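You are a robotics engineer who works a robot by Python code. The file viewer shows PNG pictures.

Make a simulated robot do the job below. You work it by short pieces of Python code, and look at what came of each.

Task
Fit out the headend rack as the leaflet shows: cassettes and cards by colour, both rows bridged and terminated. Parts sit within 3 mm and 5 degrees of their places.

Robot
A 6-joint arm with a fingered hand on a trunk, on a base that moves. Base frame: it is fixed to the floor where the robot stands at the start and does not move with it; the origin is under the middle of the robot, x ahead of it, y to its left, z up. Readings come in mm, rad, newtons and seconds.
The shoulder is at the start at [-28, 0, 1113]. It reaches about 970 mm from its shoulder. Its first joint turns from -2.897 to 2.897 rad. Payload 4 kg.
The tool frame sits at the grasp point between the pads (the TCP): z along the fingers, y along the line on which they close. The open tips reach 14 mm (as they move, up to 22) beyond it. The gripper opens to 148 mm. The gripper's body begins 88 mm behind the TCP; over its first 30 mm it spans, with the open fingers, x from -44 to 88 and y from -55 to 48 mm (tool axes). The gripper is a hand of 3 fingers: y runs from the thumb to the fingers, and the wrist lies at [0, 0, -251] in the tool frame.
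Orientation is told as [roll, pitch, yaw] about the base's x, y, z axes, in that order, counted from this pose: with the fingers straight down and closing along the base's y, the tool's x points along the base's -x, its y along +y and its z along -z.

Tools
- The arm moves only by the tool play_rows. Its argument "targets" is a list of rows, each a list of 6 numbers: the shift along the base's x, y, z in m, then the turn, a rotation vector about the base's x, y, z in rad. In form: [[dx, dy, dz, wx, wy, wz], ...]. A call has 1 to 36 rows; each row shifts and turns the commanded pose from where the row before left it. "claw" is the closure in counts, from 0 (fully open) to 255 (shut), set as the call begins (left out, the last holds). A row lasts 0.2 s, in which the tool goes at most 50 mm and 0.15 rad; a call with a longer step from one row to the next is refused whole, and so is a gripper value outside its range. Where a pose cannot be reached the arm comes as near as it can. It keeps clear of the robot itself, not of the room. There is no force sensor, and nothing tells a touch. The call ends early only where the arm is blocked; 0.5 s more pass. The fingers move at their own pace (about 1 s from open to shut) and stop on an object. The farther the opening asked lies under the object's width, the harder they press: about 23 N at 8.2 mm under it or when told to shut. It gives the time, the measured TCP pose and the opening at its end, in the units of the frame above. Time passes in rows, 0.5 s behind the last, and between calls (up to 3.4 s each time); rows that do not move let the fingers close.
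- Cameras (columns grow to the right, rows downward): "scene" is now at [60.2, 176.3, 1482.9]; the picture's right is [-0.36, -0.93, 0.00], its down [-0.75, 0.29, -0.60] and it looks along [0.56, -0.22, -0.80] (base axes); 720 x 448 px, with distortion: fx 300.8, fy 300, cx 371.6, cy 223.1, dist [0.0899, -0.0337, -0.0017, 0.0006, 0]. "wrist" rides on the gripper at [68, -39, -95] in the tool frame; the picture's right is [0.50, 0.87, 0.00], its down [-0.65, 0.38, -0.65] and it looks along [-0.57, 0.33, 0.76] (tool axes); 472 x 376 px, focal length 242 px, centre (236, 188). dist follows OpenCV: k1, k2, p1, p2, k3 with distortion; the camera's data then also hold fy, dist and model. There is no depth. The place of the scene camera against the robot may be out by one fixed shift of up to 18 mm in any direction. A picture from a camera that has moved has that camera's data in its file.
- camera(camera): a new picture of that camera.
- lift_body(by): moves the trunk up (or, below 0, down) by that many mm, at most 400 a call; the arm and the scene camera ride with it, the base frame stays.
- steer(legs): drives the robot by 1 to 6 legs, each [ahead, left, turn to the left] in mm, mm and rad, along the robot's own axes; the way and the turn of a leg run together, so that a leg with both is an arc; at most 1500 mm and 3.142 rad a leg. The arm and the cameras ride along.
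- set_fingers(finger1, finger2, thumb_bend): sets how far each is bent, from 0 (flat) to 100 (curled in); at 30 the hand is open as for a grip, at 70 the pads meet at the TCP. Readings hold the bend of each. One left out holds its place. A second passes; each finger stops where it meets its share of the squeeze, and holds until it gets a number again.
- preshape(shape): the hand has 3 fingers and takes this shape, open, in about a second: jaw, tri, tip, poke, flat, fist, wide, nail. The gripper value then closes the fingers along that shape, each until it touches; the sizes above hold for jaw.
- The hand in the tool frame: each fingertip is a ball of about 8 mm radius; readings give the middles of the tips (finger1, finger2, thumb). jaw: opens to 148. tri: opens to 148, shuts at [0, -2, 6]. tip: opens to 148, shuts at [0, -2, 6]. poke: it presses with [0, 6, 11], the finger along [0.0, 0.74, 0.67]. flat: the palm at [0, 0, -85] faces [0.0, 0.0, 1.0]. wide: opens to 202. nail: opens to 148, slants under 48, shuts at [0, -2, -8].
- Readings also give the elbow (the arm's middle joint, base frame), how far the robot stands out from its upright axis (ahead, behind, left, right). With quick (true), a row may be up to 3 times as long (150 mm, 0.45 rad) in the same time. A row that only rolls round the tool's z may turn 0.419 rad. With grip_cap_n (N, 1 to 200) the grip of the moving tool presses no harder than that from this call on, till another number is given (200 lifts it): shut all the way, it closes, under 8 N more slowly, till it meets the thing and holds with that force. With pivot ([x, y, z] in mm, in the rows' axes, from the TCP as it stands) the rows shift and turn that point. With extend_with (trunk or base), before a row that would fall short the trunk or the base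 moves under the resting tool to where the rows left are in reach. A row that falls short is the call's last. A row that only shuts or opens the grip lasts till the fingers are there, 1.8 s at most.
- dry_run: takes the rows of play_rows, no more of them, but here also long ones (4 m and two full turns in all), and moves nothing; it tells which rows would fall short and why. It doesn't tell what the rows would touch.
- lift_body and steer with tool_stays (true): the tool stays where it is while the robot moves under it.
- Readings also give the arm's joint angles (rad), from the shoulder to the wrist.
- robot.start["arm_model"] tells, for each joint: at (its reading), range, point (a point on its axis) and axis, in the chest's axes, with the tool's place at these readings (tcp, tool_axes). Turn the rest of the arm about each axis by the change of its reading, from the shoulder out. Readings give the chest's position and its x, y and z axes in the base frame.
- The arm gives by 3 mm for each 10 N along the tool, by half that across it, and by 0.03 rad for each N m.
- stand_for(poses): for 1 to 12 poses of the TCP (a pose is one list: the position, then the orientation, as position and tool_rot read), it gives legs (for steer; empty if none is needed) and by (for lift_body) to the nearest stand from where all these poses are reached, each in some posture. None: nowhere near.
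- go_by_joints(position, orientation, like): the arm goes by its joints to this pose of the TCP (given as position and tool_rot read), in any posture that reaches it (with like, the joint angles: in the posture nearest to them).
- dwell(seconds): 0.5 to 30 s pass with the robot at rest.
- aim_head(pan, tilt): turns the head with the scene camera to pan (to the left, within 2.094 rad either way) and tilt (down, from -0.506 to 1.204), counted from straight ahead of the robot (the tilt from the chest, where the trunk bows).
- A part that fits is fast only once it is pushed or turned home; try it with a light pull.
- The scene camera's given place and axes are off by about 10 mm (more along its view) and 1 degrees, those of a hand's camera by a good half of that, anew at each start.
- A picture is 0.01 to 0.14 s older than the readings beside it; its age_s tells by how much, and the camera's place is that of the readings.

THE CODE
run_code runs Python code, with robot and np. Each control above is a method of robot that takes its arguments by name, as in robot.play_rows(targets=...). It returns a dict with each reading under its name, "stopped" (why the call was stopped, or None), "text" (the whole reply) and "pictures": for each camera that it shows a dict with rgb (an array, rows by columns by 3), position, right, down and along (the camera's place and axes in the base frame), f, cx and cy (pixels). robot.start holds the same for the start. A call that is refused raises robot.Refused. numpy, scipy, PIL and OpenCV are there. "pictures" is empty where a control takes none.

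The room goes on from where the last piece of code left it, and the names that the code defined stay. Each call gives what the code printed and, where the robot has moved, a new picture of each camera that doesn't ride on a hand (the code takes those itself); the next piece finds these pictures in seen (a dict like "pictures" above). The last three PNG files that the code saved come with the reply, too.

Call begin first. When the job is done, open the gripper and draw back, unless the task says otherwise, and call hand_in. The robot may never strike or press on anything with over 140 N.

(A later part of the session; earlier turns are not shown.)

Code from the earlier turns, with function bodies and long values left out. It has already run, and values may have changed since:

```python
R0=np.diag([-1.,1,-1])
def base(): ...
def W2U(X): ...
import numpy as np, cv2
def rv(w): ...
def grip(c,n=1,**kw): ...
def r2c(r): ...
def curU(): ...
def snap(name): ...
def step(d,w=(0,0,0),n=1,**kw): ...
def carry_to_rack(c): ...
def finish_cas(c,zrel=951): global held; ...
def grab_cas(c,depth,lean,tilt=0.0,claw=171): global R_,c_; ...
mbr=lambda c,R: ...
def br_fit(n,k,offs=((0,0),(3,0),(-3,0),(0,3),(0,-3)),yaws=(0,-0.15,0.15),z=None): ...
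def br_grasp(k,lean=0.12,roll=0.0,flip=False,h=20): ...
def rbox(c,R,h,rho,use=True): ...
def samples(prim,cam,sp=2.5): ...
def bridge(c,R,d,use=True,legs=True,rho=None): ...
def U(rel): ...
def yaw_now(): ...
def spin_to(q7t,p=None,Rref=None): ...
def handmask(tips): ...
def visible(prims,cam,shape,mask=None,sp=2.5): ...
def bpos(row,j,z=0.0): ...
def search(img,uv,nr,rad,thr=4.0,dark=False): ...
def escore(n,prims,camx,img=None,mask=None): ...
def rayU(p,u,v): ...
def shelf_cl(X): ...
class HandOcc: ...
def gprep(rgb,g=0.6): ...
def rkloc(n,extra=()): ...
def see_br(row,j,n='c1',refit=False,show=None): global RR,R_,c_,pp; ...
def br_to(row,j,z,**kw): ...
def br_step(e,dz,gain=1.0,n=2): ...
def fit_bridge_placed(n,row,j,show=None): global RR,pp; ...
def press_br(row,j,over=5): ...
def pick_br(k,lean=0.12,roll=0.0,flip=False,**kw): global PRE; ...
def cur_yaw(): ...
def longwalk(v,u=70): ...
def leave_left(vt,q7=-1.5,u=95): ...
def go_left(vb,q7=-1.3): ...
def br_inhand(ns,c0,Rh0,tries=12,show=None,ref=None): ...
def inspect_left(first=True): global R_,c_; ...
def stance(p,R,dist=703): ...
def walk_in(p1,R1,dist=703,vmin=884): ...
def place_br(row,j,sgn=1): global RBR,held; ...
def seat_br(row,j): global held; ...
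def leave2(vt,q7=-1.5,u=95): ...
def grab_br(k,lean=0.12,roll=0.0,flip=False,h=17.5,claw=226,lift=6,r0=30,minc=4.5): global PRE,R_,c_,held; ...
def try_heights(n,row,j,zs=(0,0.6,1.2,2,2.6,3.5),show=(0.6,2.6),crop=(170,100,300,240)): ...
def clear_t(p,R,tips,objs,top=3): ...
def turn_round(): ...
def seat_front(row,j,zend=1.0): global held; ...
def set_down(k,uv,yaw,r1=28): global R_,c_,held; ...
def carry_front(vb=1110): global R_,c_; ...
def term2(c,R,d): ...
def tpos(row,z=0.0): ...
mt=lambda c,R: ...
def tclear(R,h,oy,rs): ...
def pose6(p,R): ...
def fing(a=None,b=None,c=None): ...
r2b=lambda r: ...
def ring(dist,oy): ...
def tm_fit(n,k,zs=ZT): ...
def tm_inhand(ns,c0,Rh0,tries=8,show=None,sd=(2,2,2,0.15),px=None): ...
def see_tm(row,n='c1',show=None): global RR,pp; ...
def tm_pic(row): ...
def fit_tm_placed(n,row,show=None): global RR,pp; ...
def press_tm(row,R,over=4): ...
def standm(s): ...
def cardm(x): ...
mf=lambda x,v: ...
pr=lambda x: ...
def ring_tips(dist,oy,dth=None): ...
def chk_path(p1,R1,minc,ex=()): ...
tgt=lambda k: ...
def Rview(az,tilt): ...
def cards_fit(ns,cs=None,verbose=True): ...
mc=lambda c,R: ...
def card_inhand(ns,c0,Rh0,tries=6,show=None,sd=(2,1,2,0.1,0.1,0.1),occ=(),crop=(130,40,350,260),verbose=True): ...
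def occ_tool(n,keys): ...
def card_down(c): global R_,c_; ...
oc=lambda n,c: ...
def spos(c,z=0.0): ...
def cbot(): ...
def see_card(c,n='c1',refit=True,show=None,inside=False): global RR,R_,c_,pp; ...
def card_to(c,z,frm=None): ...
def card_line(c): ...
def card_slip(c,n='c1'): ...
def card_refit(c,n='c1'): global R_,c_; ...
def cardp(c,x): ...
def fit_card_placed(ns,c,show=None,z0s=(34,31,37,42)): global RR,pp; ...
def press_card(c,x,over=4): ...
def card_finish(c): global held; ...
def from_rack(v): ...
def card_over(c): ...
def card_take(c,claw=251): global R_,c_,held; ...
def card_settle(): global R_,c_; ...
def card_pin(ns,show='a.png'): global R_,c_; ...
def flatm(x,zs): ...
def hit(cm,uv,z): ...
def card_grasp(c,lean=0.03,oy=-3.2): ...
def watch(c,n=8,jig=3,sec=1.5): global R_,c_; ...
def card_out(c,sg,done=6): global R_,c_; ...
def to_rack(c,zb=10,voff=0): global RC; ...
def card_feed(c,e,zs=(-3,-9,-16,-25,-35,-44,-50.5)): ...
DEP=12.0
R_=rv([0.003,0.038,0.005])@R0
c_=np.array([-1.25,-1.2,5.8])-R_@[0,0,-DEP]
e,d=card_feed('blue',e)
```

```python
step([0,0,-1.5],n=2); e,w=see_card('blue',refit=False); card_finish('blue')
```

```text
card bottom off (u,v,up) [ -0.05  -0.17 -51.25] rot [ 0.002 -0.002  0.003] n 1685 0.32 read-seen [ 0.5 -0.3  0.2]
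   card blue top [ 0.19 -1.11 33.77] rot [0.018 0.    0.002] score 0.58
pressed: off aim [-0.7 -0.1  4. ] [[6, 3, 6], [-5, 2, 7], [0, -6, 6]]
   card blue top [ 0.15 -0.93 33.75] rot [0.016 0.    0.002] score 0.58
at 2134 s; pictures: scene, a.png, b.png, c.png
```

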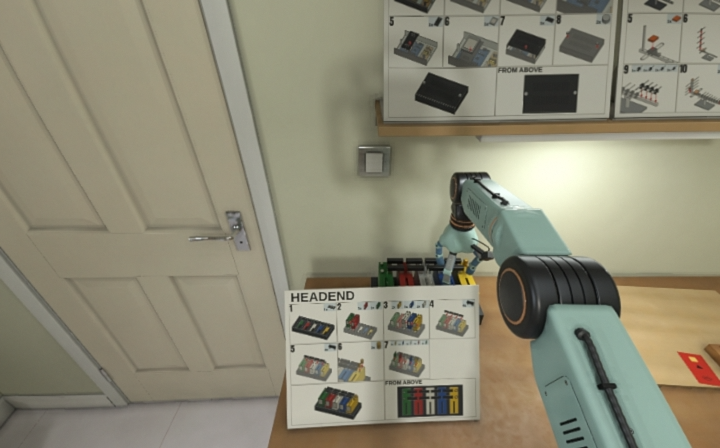

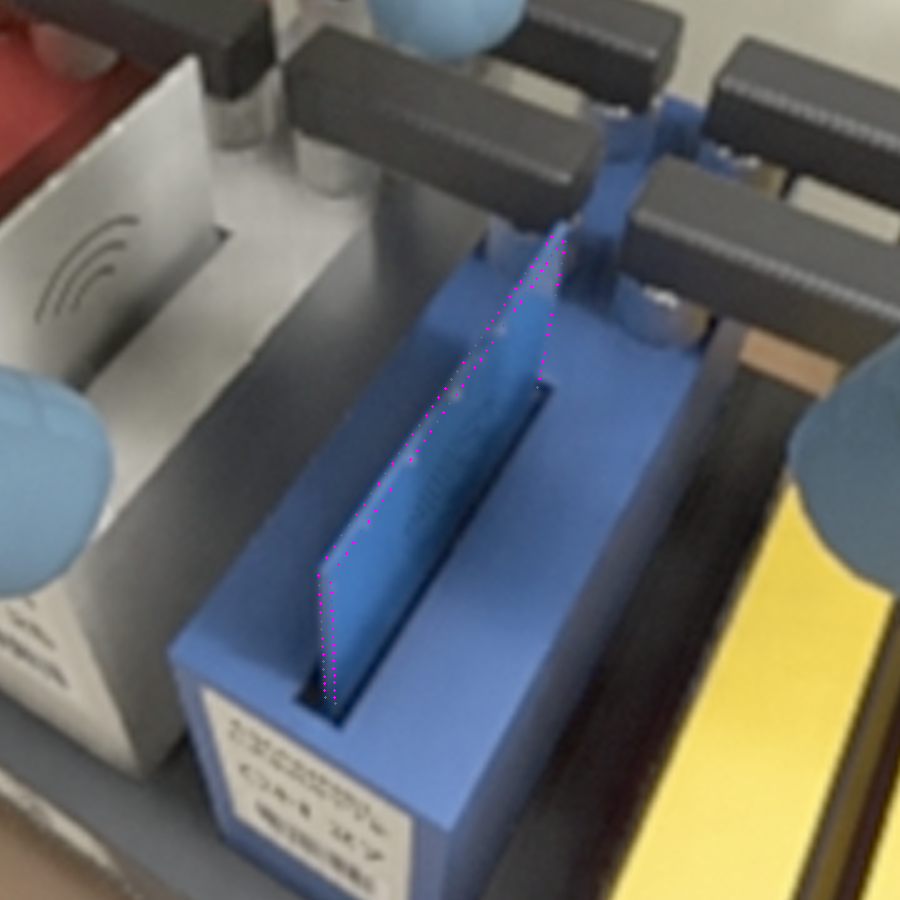

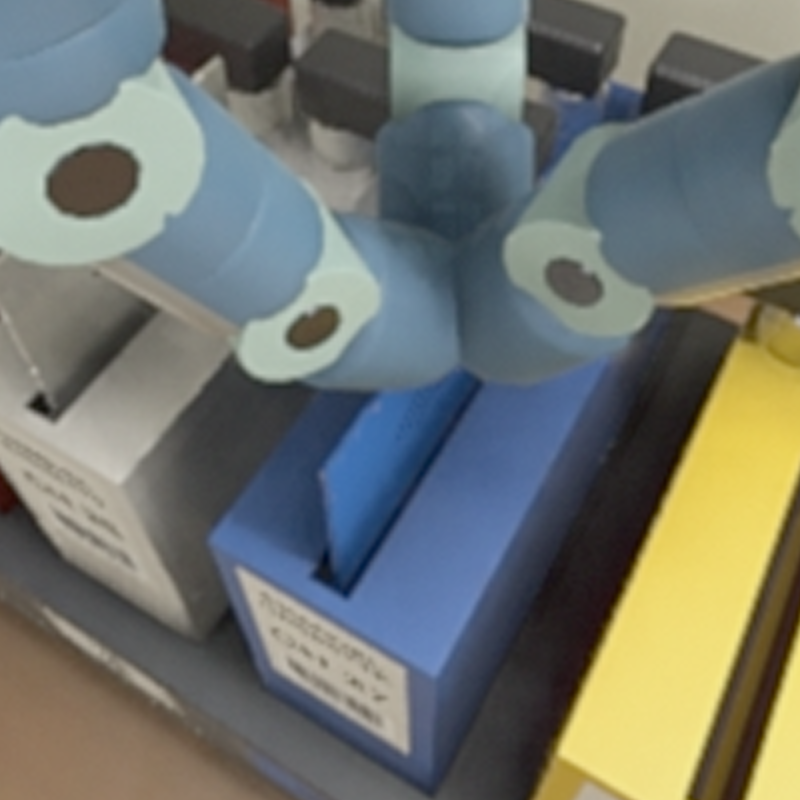

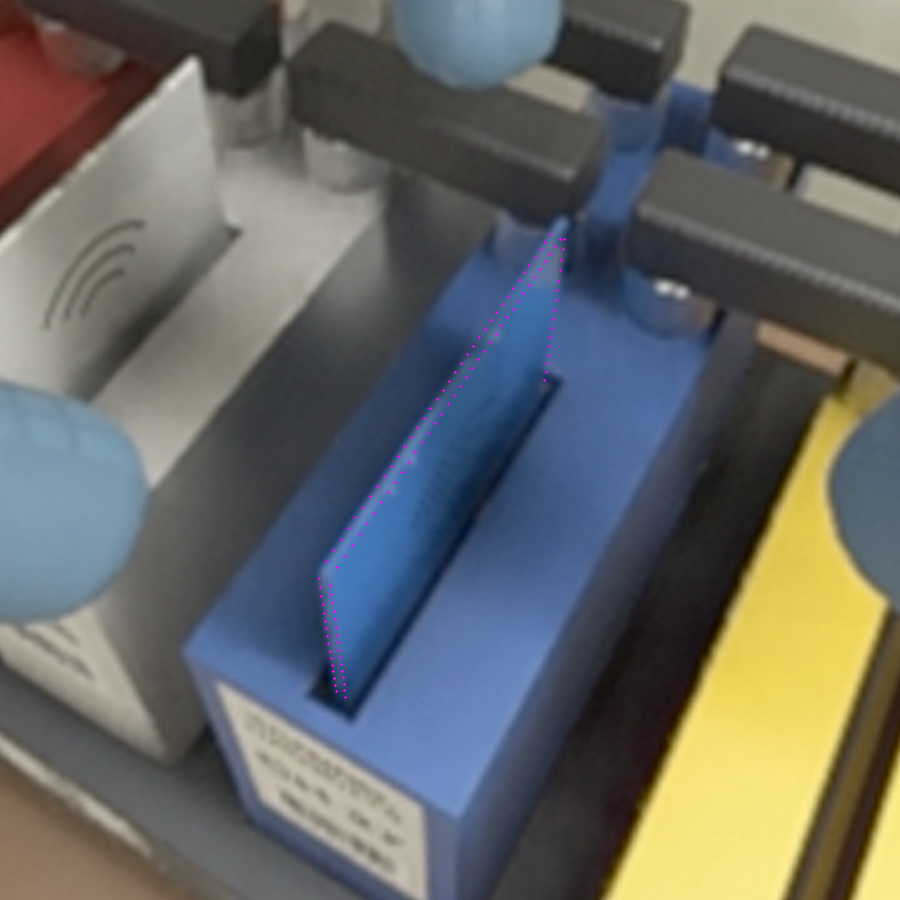

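```python
DEP=13.0
from_rack(-580); print(W2U(base()[0]),curU()[0]); card_over('yellow'); card_down('yellow')
```

```text
walk (100, -60, 0.0) clear (19.9, 'card_blue', 'f20', np.int64(1)) base now [100.5 -58.2   0. ] 0.001
walk (50, -580, 0.0) clear (78.8, 'card_yellow', 'th0', np.int64(21)) base now [  44.9 -580.9    0. ] 0.006
[  44.807 -580.873    0.   ] [ 649.967 -577.871 1010.7  ]
mv [ 637. -578.  937.] q [-0.02  0.77  0.    1.43 -0.05  0.84 -1.45] shelf 198 clear (8.9, 'card_yellow', 'f10', np.int64(3))
   yellow [ 638.406 -581.227  916.4     -0.068   -0.058   -0.001] moved [ 1.  -0.   0.1]
[(2.5, 'card_yellow', 'f20'), (42.2, 'stand', 'f10'), (65.9, 'tray', 'f10')]
   yellow [ 637.589 -582.164  916.295   -0.064   -0.055   -0.001] moved [-0.8 -0.9 -0.1]
  card inhand grip pt [ 0.57 -2.79  6.16] bottom [ 2.71 -4.37 78.51] [0.022 0.03  0.003] score 0.87 n 155 [[13.2, 7.6, 6.4], [-14.5, 8.3, 5.7], [0.7, -16.5, 5.8]]
at 2150 s; pictures: scene, a.png
```

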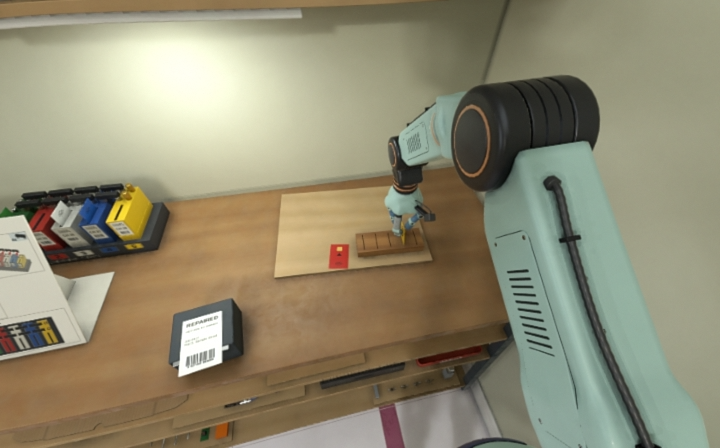

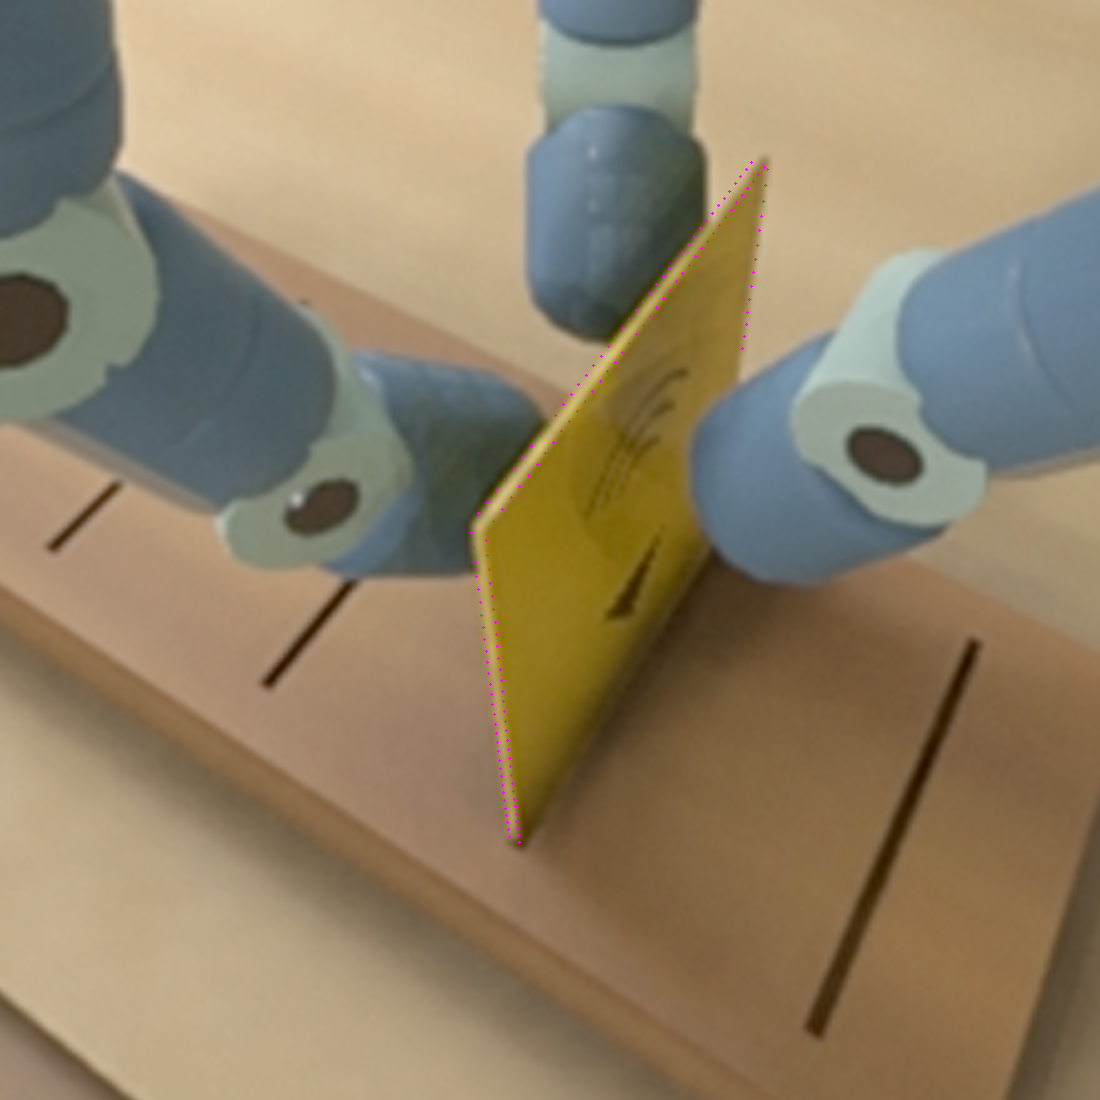

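```python
c='yellow'
grip(r2c(13),2); step([-0.3,-1.0,0],n=2); snap('c0')
c_,R_,sc=card_inhand(['c0'],c_+[-0.3,1.0,0],R_,sd=(1.5,1.5,0.7,0.02,0.01,0.03),occ=oc('c0',c))
grip(255,8,grip_cap_n=14); held=('card_'+c,mc); snap('c1')
c_,R_,sc=card_inhand(['c1'],c_,R_,sd=(1.5,1.5,1.5,0.05,0.03,0.05),occ=oc('c1',c),show='a.png')
step(np.array([0,0.04,1])*8,n=3); watch(c,n=3)
```

```text
card inhand grip pt [ 0.38 -2.03  6.38] bottom [ 2.57 -3.5  78.74] [0.02  0.03  0.004] score 0.87 n 152 [[9.8, 5.7, 5.1], [-9.8, 6.5, 4.9], [0.2, -12.4, 6.0]]
  card inhand grip pt [-0.46 -1.65  6.26] bottom [ 2.47 -2.85 78.59] [0.017 0.04  0.009] score 0.87 n 147 [[5.2, 3.9, 5.1], [-6.2, 4.2, 5.1], [0.2, -7.2, 4.9]]
  card inhand grip pt [-0.72 -1.49  6.55] bottom [ 1.91 -3.34 78.87] [0.026 0.036 0.01 ] score 0.87 n 155 [[5.2, 3.9, 5.1], [-6.2, 4.2, 5.1], [0.2, -7.2, 4.9]]
  card inhand grip pt [-0.97 -1.34  6.85] bottom [ 1.45 -2.87 79.19] [0.021 0.033 0.012] score 0.87 n 155 [[5.2, 3.9, 5.1], [-6.2, 4.2, 5.1], [0.2, -7.2, 4.9]]
  card inhand grip pt [-1.22 -1.18  7.09] bottom [ 0.82 -2.23 79.45] [0.015 0.028 0.014] score 0.88 n 156 [[5.2, 3.9, 5.1], [-6.2, 4.2, 5.1], [0.2, -7.2, 4.9]]
at 2163 s; pictures: scene, a.png, b.png
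```

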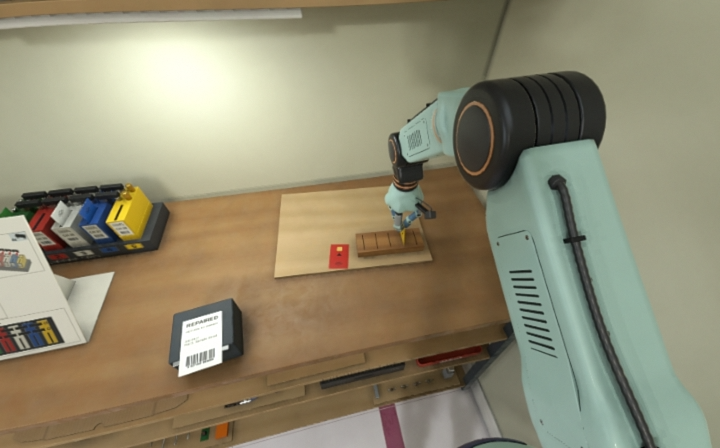

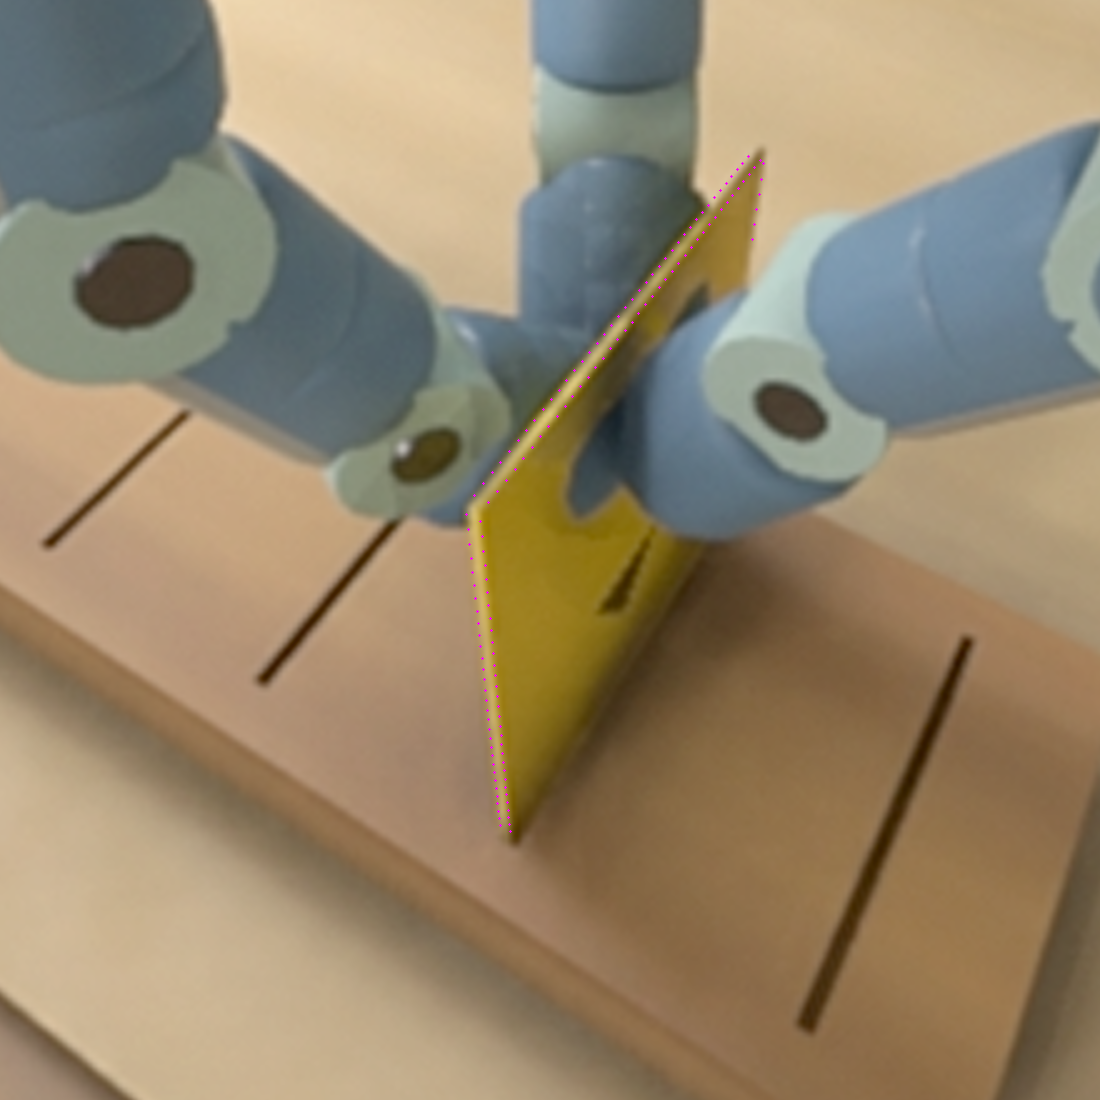

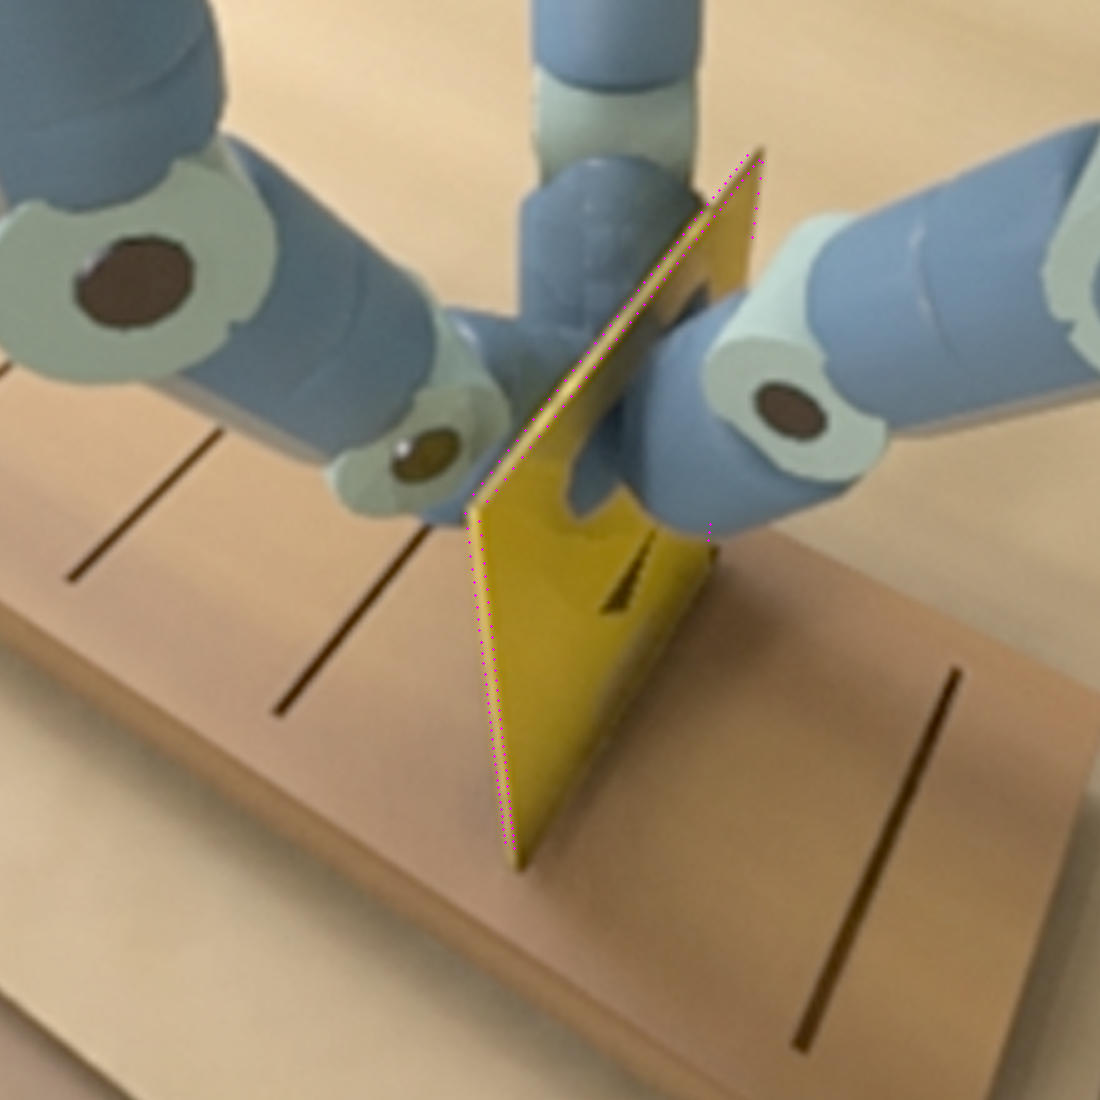

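```python
R_=rv([0.015,0.035,0.008])@R0; c_=np.array([-0.46,-1.65,6.26])-R_@[0,0,-DEP]
card_out('yellow',1,8); card_pin(['i0','i1','i2'],show='b.png')
```

```text
card inhand grip pt [ 0.14 -2.05  6.4 ] bottom [ 4.35 -4.75 78.63] [0.037 0.058 0.   ] score 0.69 n 198 [[5.2, 3.9, 5.1], [-6.2, 4.2, 5.1], [0.2, -7.2, 4.9]]
  card inhand grip pt [ 0.22 -1.87  5.8 ] bottom [ 3.64 -2.03 78.12] [0.002 0.047 0.005] score 0.7 n 184 [[5.2, 3.9, 5.1], [-6.2, 4.2, 5.1], [0.2, -7.2, 4.9]]
  card inhand grip pt [ 0.3  -1.9   5.71] bottom [ 3.6  -2.03 78.04] [0.002 0.046 0.005] score 0.71 n 183 [[5.2, 3.9, 5.1], [-6.2, 4.2, 5.1], [0.2, -7.2, 4.9]]
  card inhand grip pt [ 0.34 -1.92  5.68] bottom [ 3.68 -2.02 78.  ] [0.001 0.046 0.005] score 0.72 n 184 [[5.2, 3.9, 5.1], [-6.2, 4.2, 5.1], [0.2, -7.2, 4.9]]
  card inhand grip pt [ 0.33 -1.92  5.66] bottom [ 3.66 -2.04 77.99] [0.002 0.046 0.005] score 0.71 n 549 [[5.2, 3.9, 5.1], [-6.2, 4.2, 5.1], [0.2, -7.2, 4.9]]
at 2174 s; pictures: scene, a.png, b.png
```

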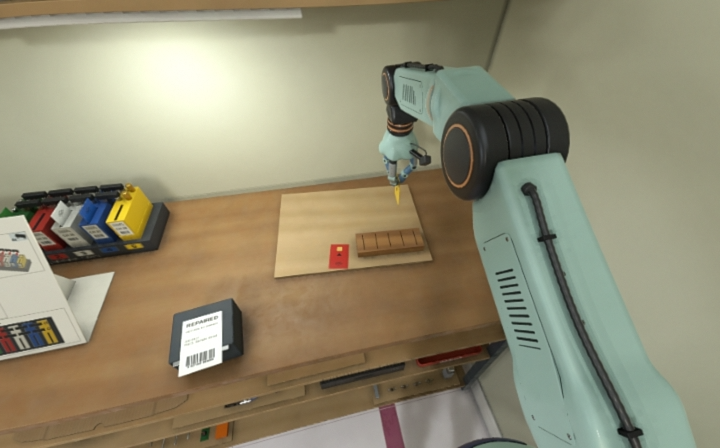

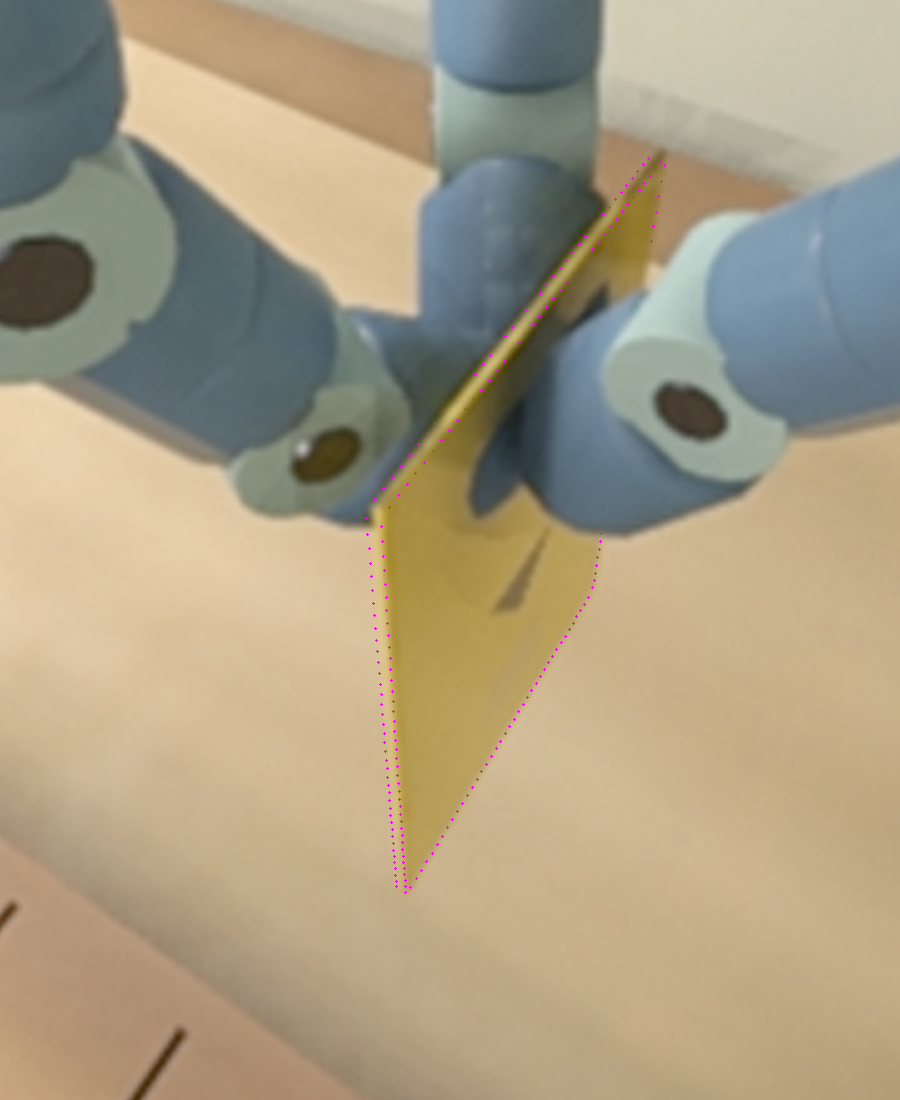

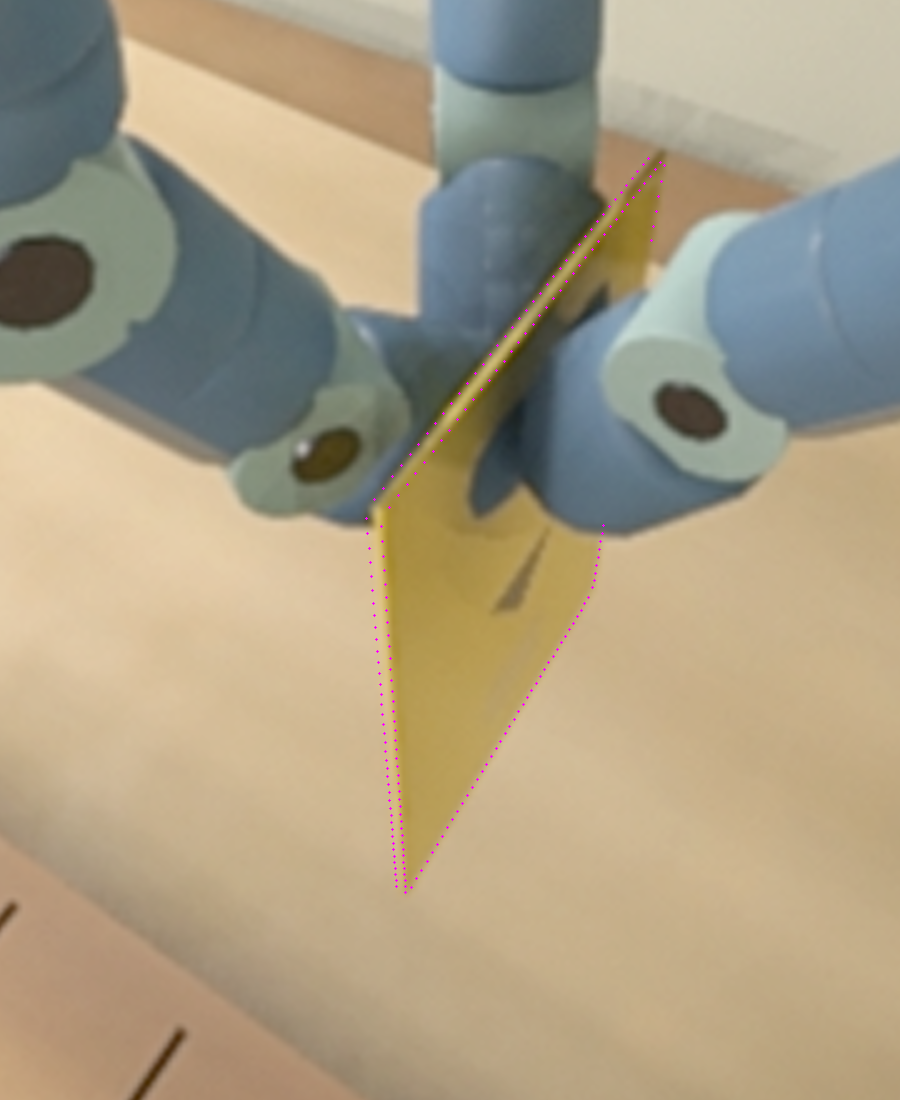

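```python
R_=rv([0.003,0.042,0.005])@R0; c_=np.array([-0.4,-1.7,6.2])-R_@[0,0,-DEP]; print(cbot())
to_rack('yellow'); e,w=see_card('yellow',refit=False,show='b.png'); e=card_line('yellow')
```

```text
[ 2.64  -1.91  78.536]
mv [ 731. -581. 1030.] q [ 0.    0.94  0.    0.8   0.    1.28 -1.57] shelf 88 clear (95.1, 'stand', 'held', np.int64(0))
walk (70, -60, 0.0) clear (103.3, 'stand', 'held', np.int64(5)) base now [ 74.1 -54.3   0. ] -0.012
walk (72, np.float64(153.9490877874856), 0.0) clear (9.4, 'yellow', 'held', np.int64(20)) base now [ 68.2 156.1   0. ] 0.002
walk (np.float64(108.98473871237513), np.float64(153.9490877874856), 0.0) clear (10.0, 'yellow', 'held', np.int64(22)) base now [113.9 152.7   0. ] 0.003
   card bottom off (u,v,up) [-3.2   7.55 10.86] rot [-0.003 -0.002 -0.004] n 1333 0.33 read-seen [ 0.1  0.2 -0.5]
   card bottom off (u,v,up) [-3.2   7.55 10.86] rot [-0.003 -0.002 -0.004] n 1337 0.34 read-seen [ 0.1  0.2 -0.5]
   card bottom off (u,v,up) [ 1.35 -0.07  6.52] rot [-0.003 -0.002 -0.004] n 1321 0.34 read-seen [ 0.5  0.5 -0.3]
   card bottom off (u,v,up) [ 0.33 -0.18  2.74] rot [-0.003 -0.001 -0.004] n 1310 0.33 read-seen [-0.1 -0.2 -0.3]
at 2187 s; pictures: scene, b.png, a.png
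```

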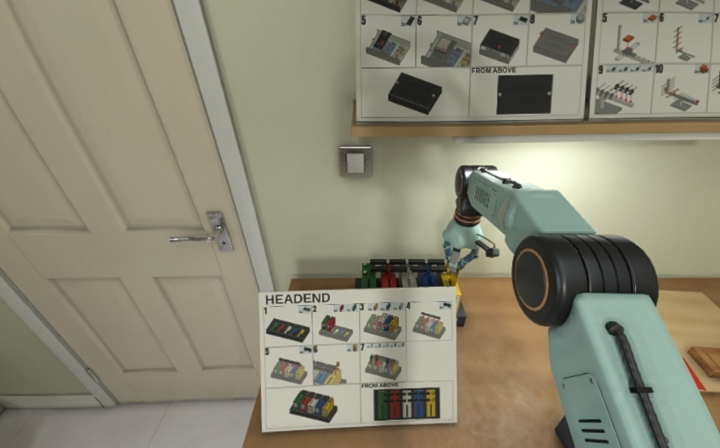

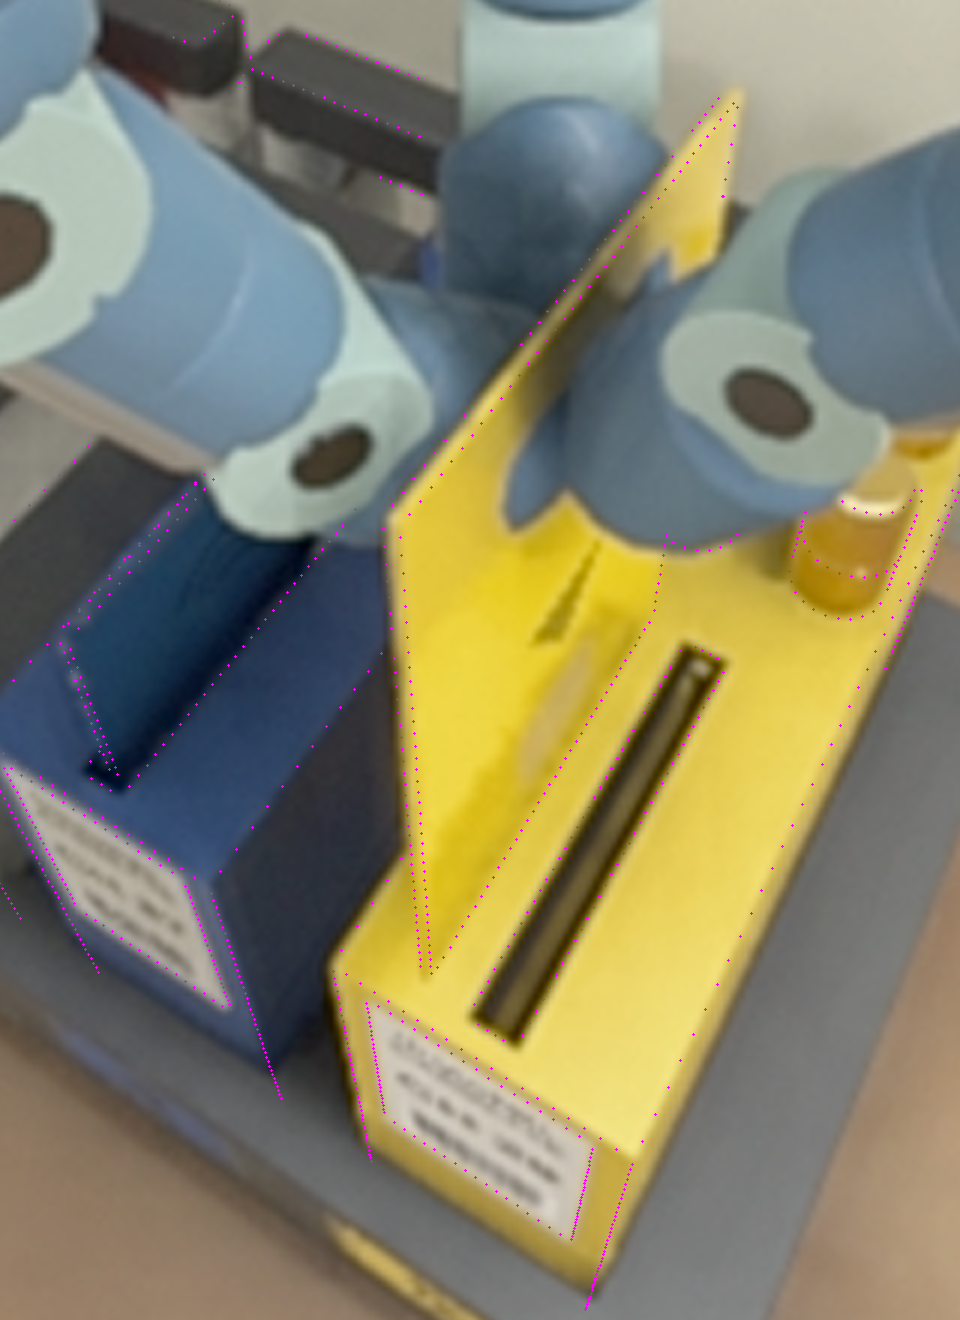

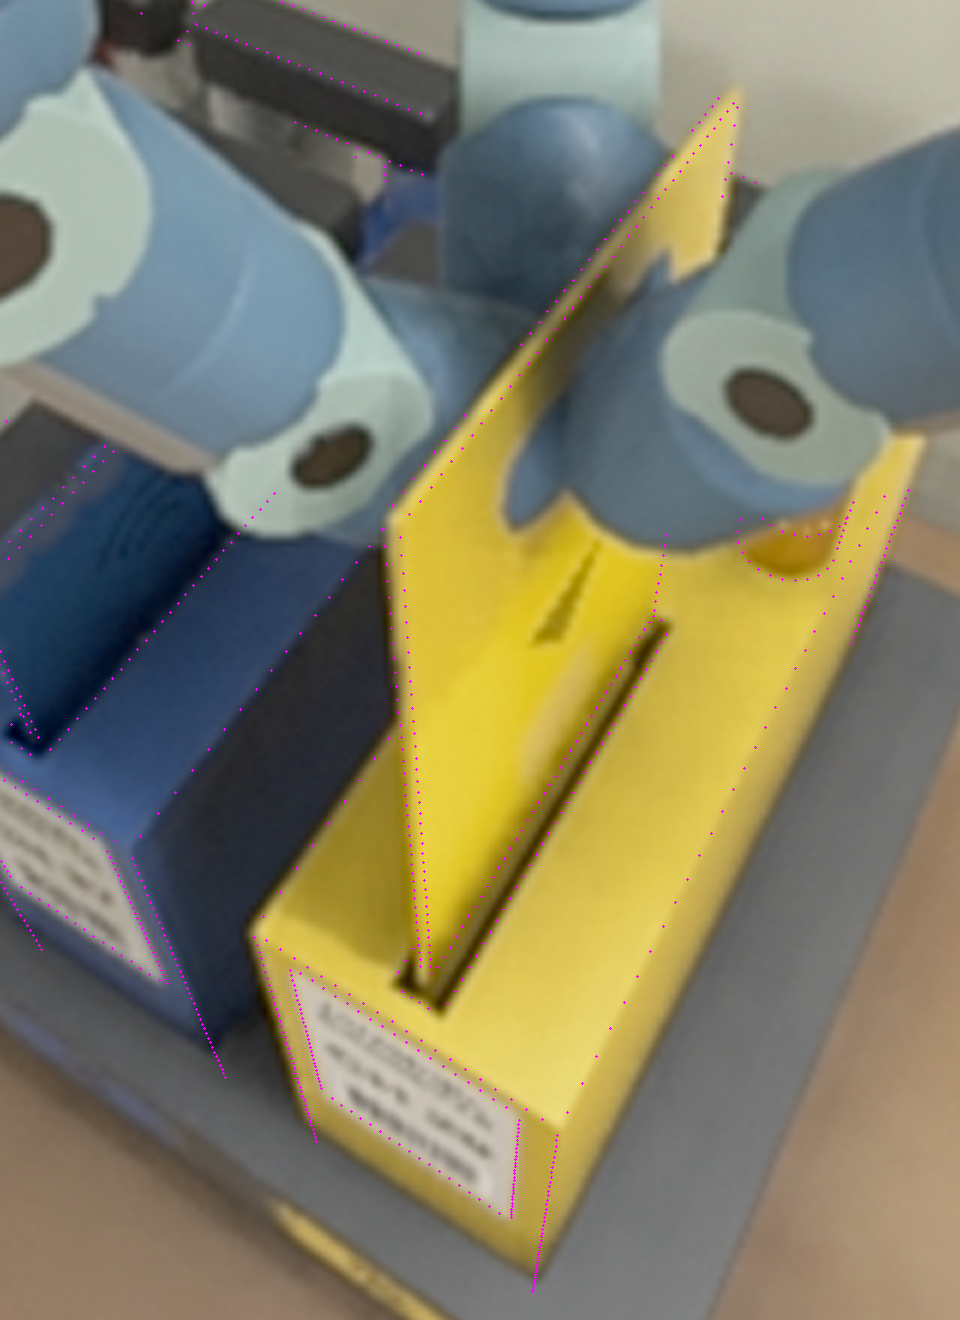

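```python
e,d=card_feed('yellow',e)
```

```text
card bottom off (u,v,up) [ 0.17 -0.13 -2.52] rot [-0.003 -0.002 -0.004] n 1329 0.33 read-seen [-0.2 -0.2  0.5]
      slip in hand [-0.4 -0.1  0.2] [-0.004  0.005  0.002] 0.64 [[5, 4, 5], [-6, 4, 5], [0, -7, 5]]
   card bottom off (u,v,up) [-0.61 -0.1  -8.78] rot [-0.004 -0.002 -0.004] n 1331 0.32 read-seen [ 0.3  0.1 -0.1]
      slip in hand [-0.3 -0.2  0.2] [-0.002 -0.005  0.001] 0.65 [[5, 4, 5], [-6, 4, 5], [0, -7, 5]]
   card bottom off (u,v,up) [  0.13  -0.09 -16.5 ] rot [-0.003 -0.002 -0.004] n 1333 0.34 read-seen [-0.2  0.2  0.1]
      slip in hand [-0.2 -0.2 -0. ] [-0.006 -0.     0.003] 0.64 [[5, 4, 5], [-6, 4, 5], [0, -7, 5]]
   card bottom off (u,v,up) [  0.4   -0.74 -25.14] rot [-0.003 -0.003 -0.004] n 1353 0.33 read-seen [ 0.2  0.2 -1. ]
      slip in hand [-0.3 -0.2  0.1] [-0.014  0.006 -0.001] 0.67 [[5, 4, 5], [-6, 4, 5], [0, -7, 5]]
   card bottom off (u,v,up) [  0.72  -0.5  -34.96] rot [-0.003 -0.003 -0.004] n 1378 0.33 read-seen [-0.1 -0.3 -0.1]
      slip in hand [-0.3 -0.2  0. ] [-0.015  0.007 -0.002] 0.7 [[5, 4, 5], [-6, 4, 5], [0, -7, 5]]
   card bottom off (u,v,up) [ -0.65   0.02 -43.71] rot [-0.003 -0.003 -0.004] n 1406 0.33 read-seen [ 0.2 -0.6 -0.7]
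      slip in hand [-0.1 -0.3 -0. ] [-0.009 -0.005 -0.003] 0.76 [[5, 4, 5], [-6, 4, 5], [0, -7, 5]]
   card bottom off (u,v,up) [ -0.31  -0.11 -50.47] rot [-0.003 -0.003 -0.004] n 1379 0.34 read-seen [ 0.2  0.4 -0.5]
      slip in hand [-0.1 -0.2  0.2] [-0.011 -0.001 -0.005] 0.77 [[5, 4, 5], [-6, 4, 5], [0, -7, 5]]
at 2192 s; pictures: scene, a.png
```

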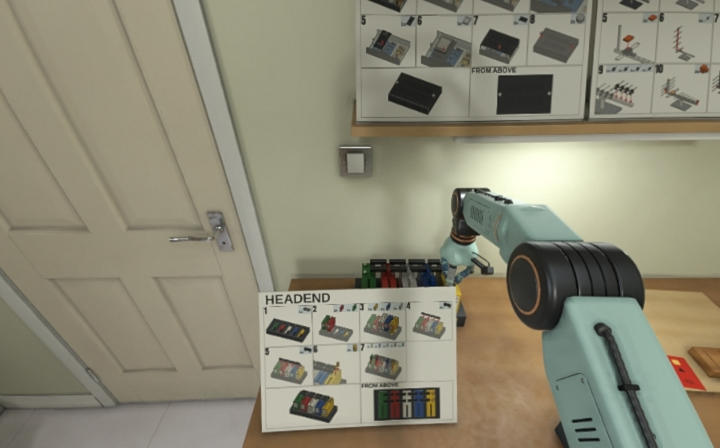

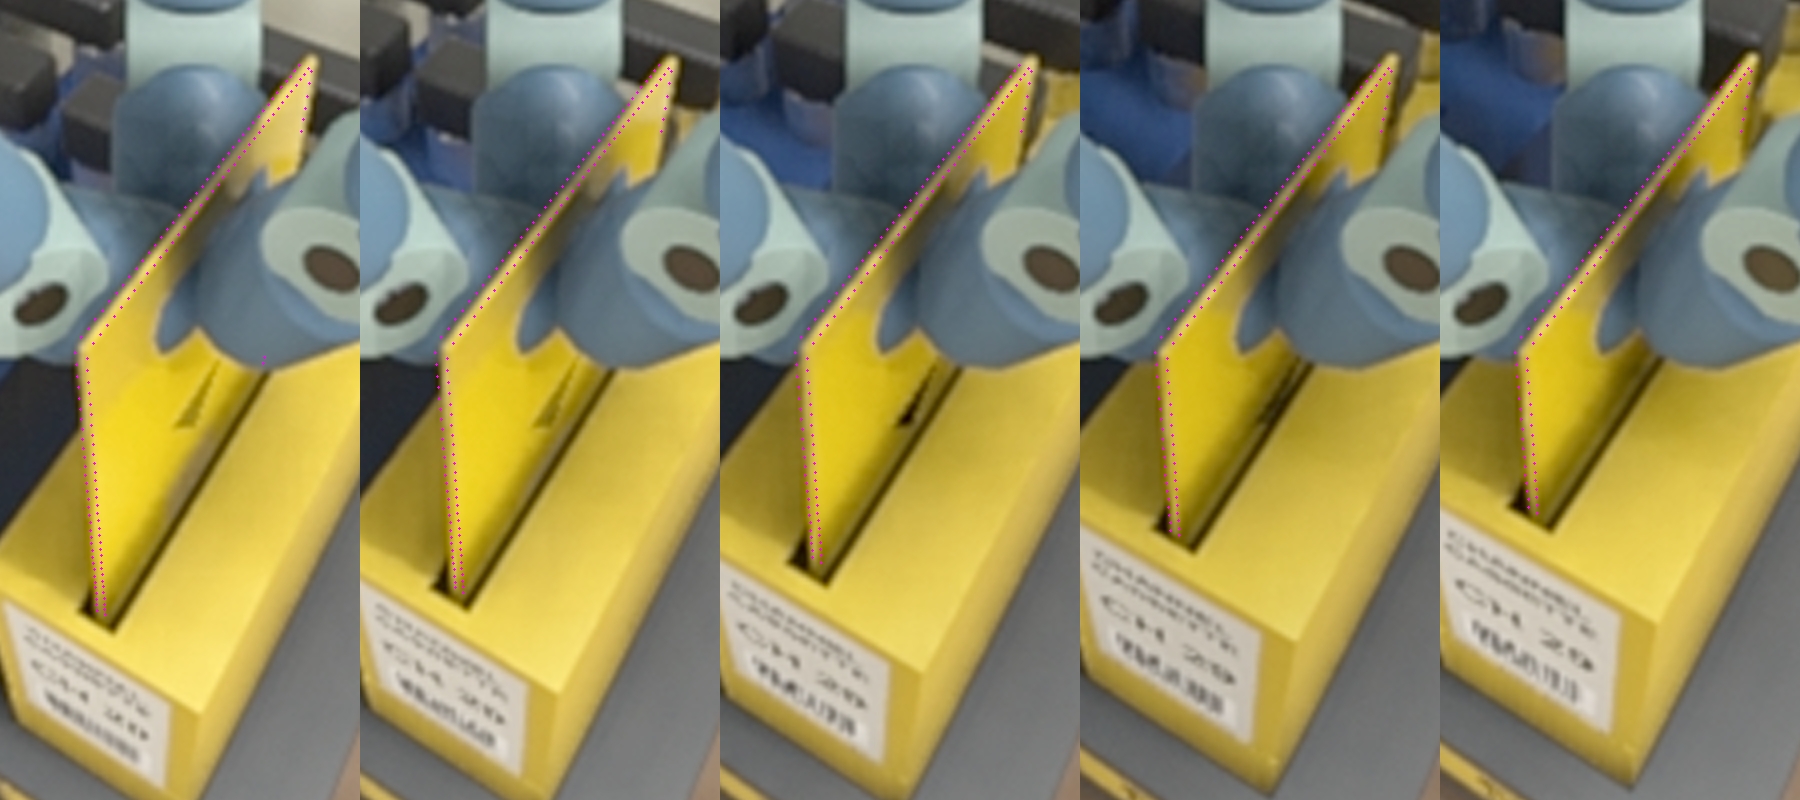

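```python
step([0,0,-1.2],n=2); e,w=see_card('yellow',refit=False); card_finish('yellow')
```

```text
card bottom off (u,v,up) [ -0.08  -0.12 -50.9 ] rot [-0.002 -0.004 -0.004] n 1389 0.33 read-seen [ 0.2  0.4 -0.5]
   card yellow top [ 0.1  -0.87 33.2 ] rot [0.015 0.001 0.001] score 0.65
pressed: off aim [-0.2 -0.4  4.5] [[7, 2, 5], [-4, 3, 6], [0, -6, 4]]
   card yellow top [-0.1  -1.04 33.88] rot [0.017 0.    0.001] score 0.68
at 2204 s; pictures: scene, a.png, b.png, c.png
```

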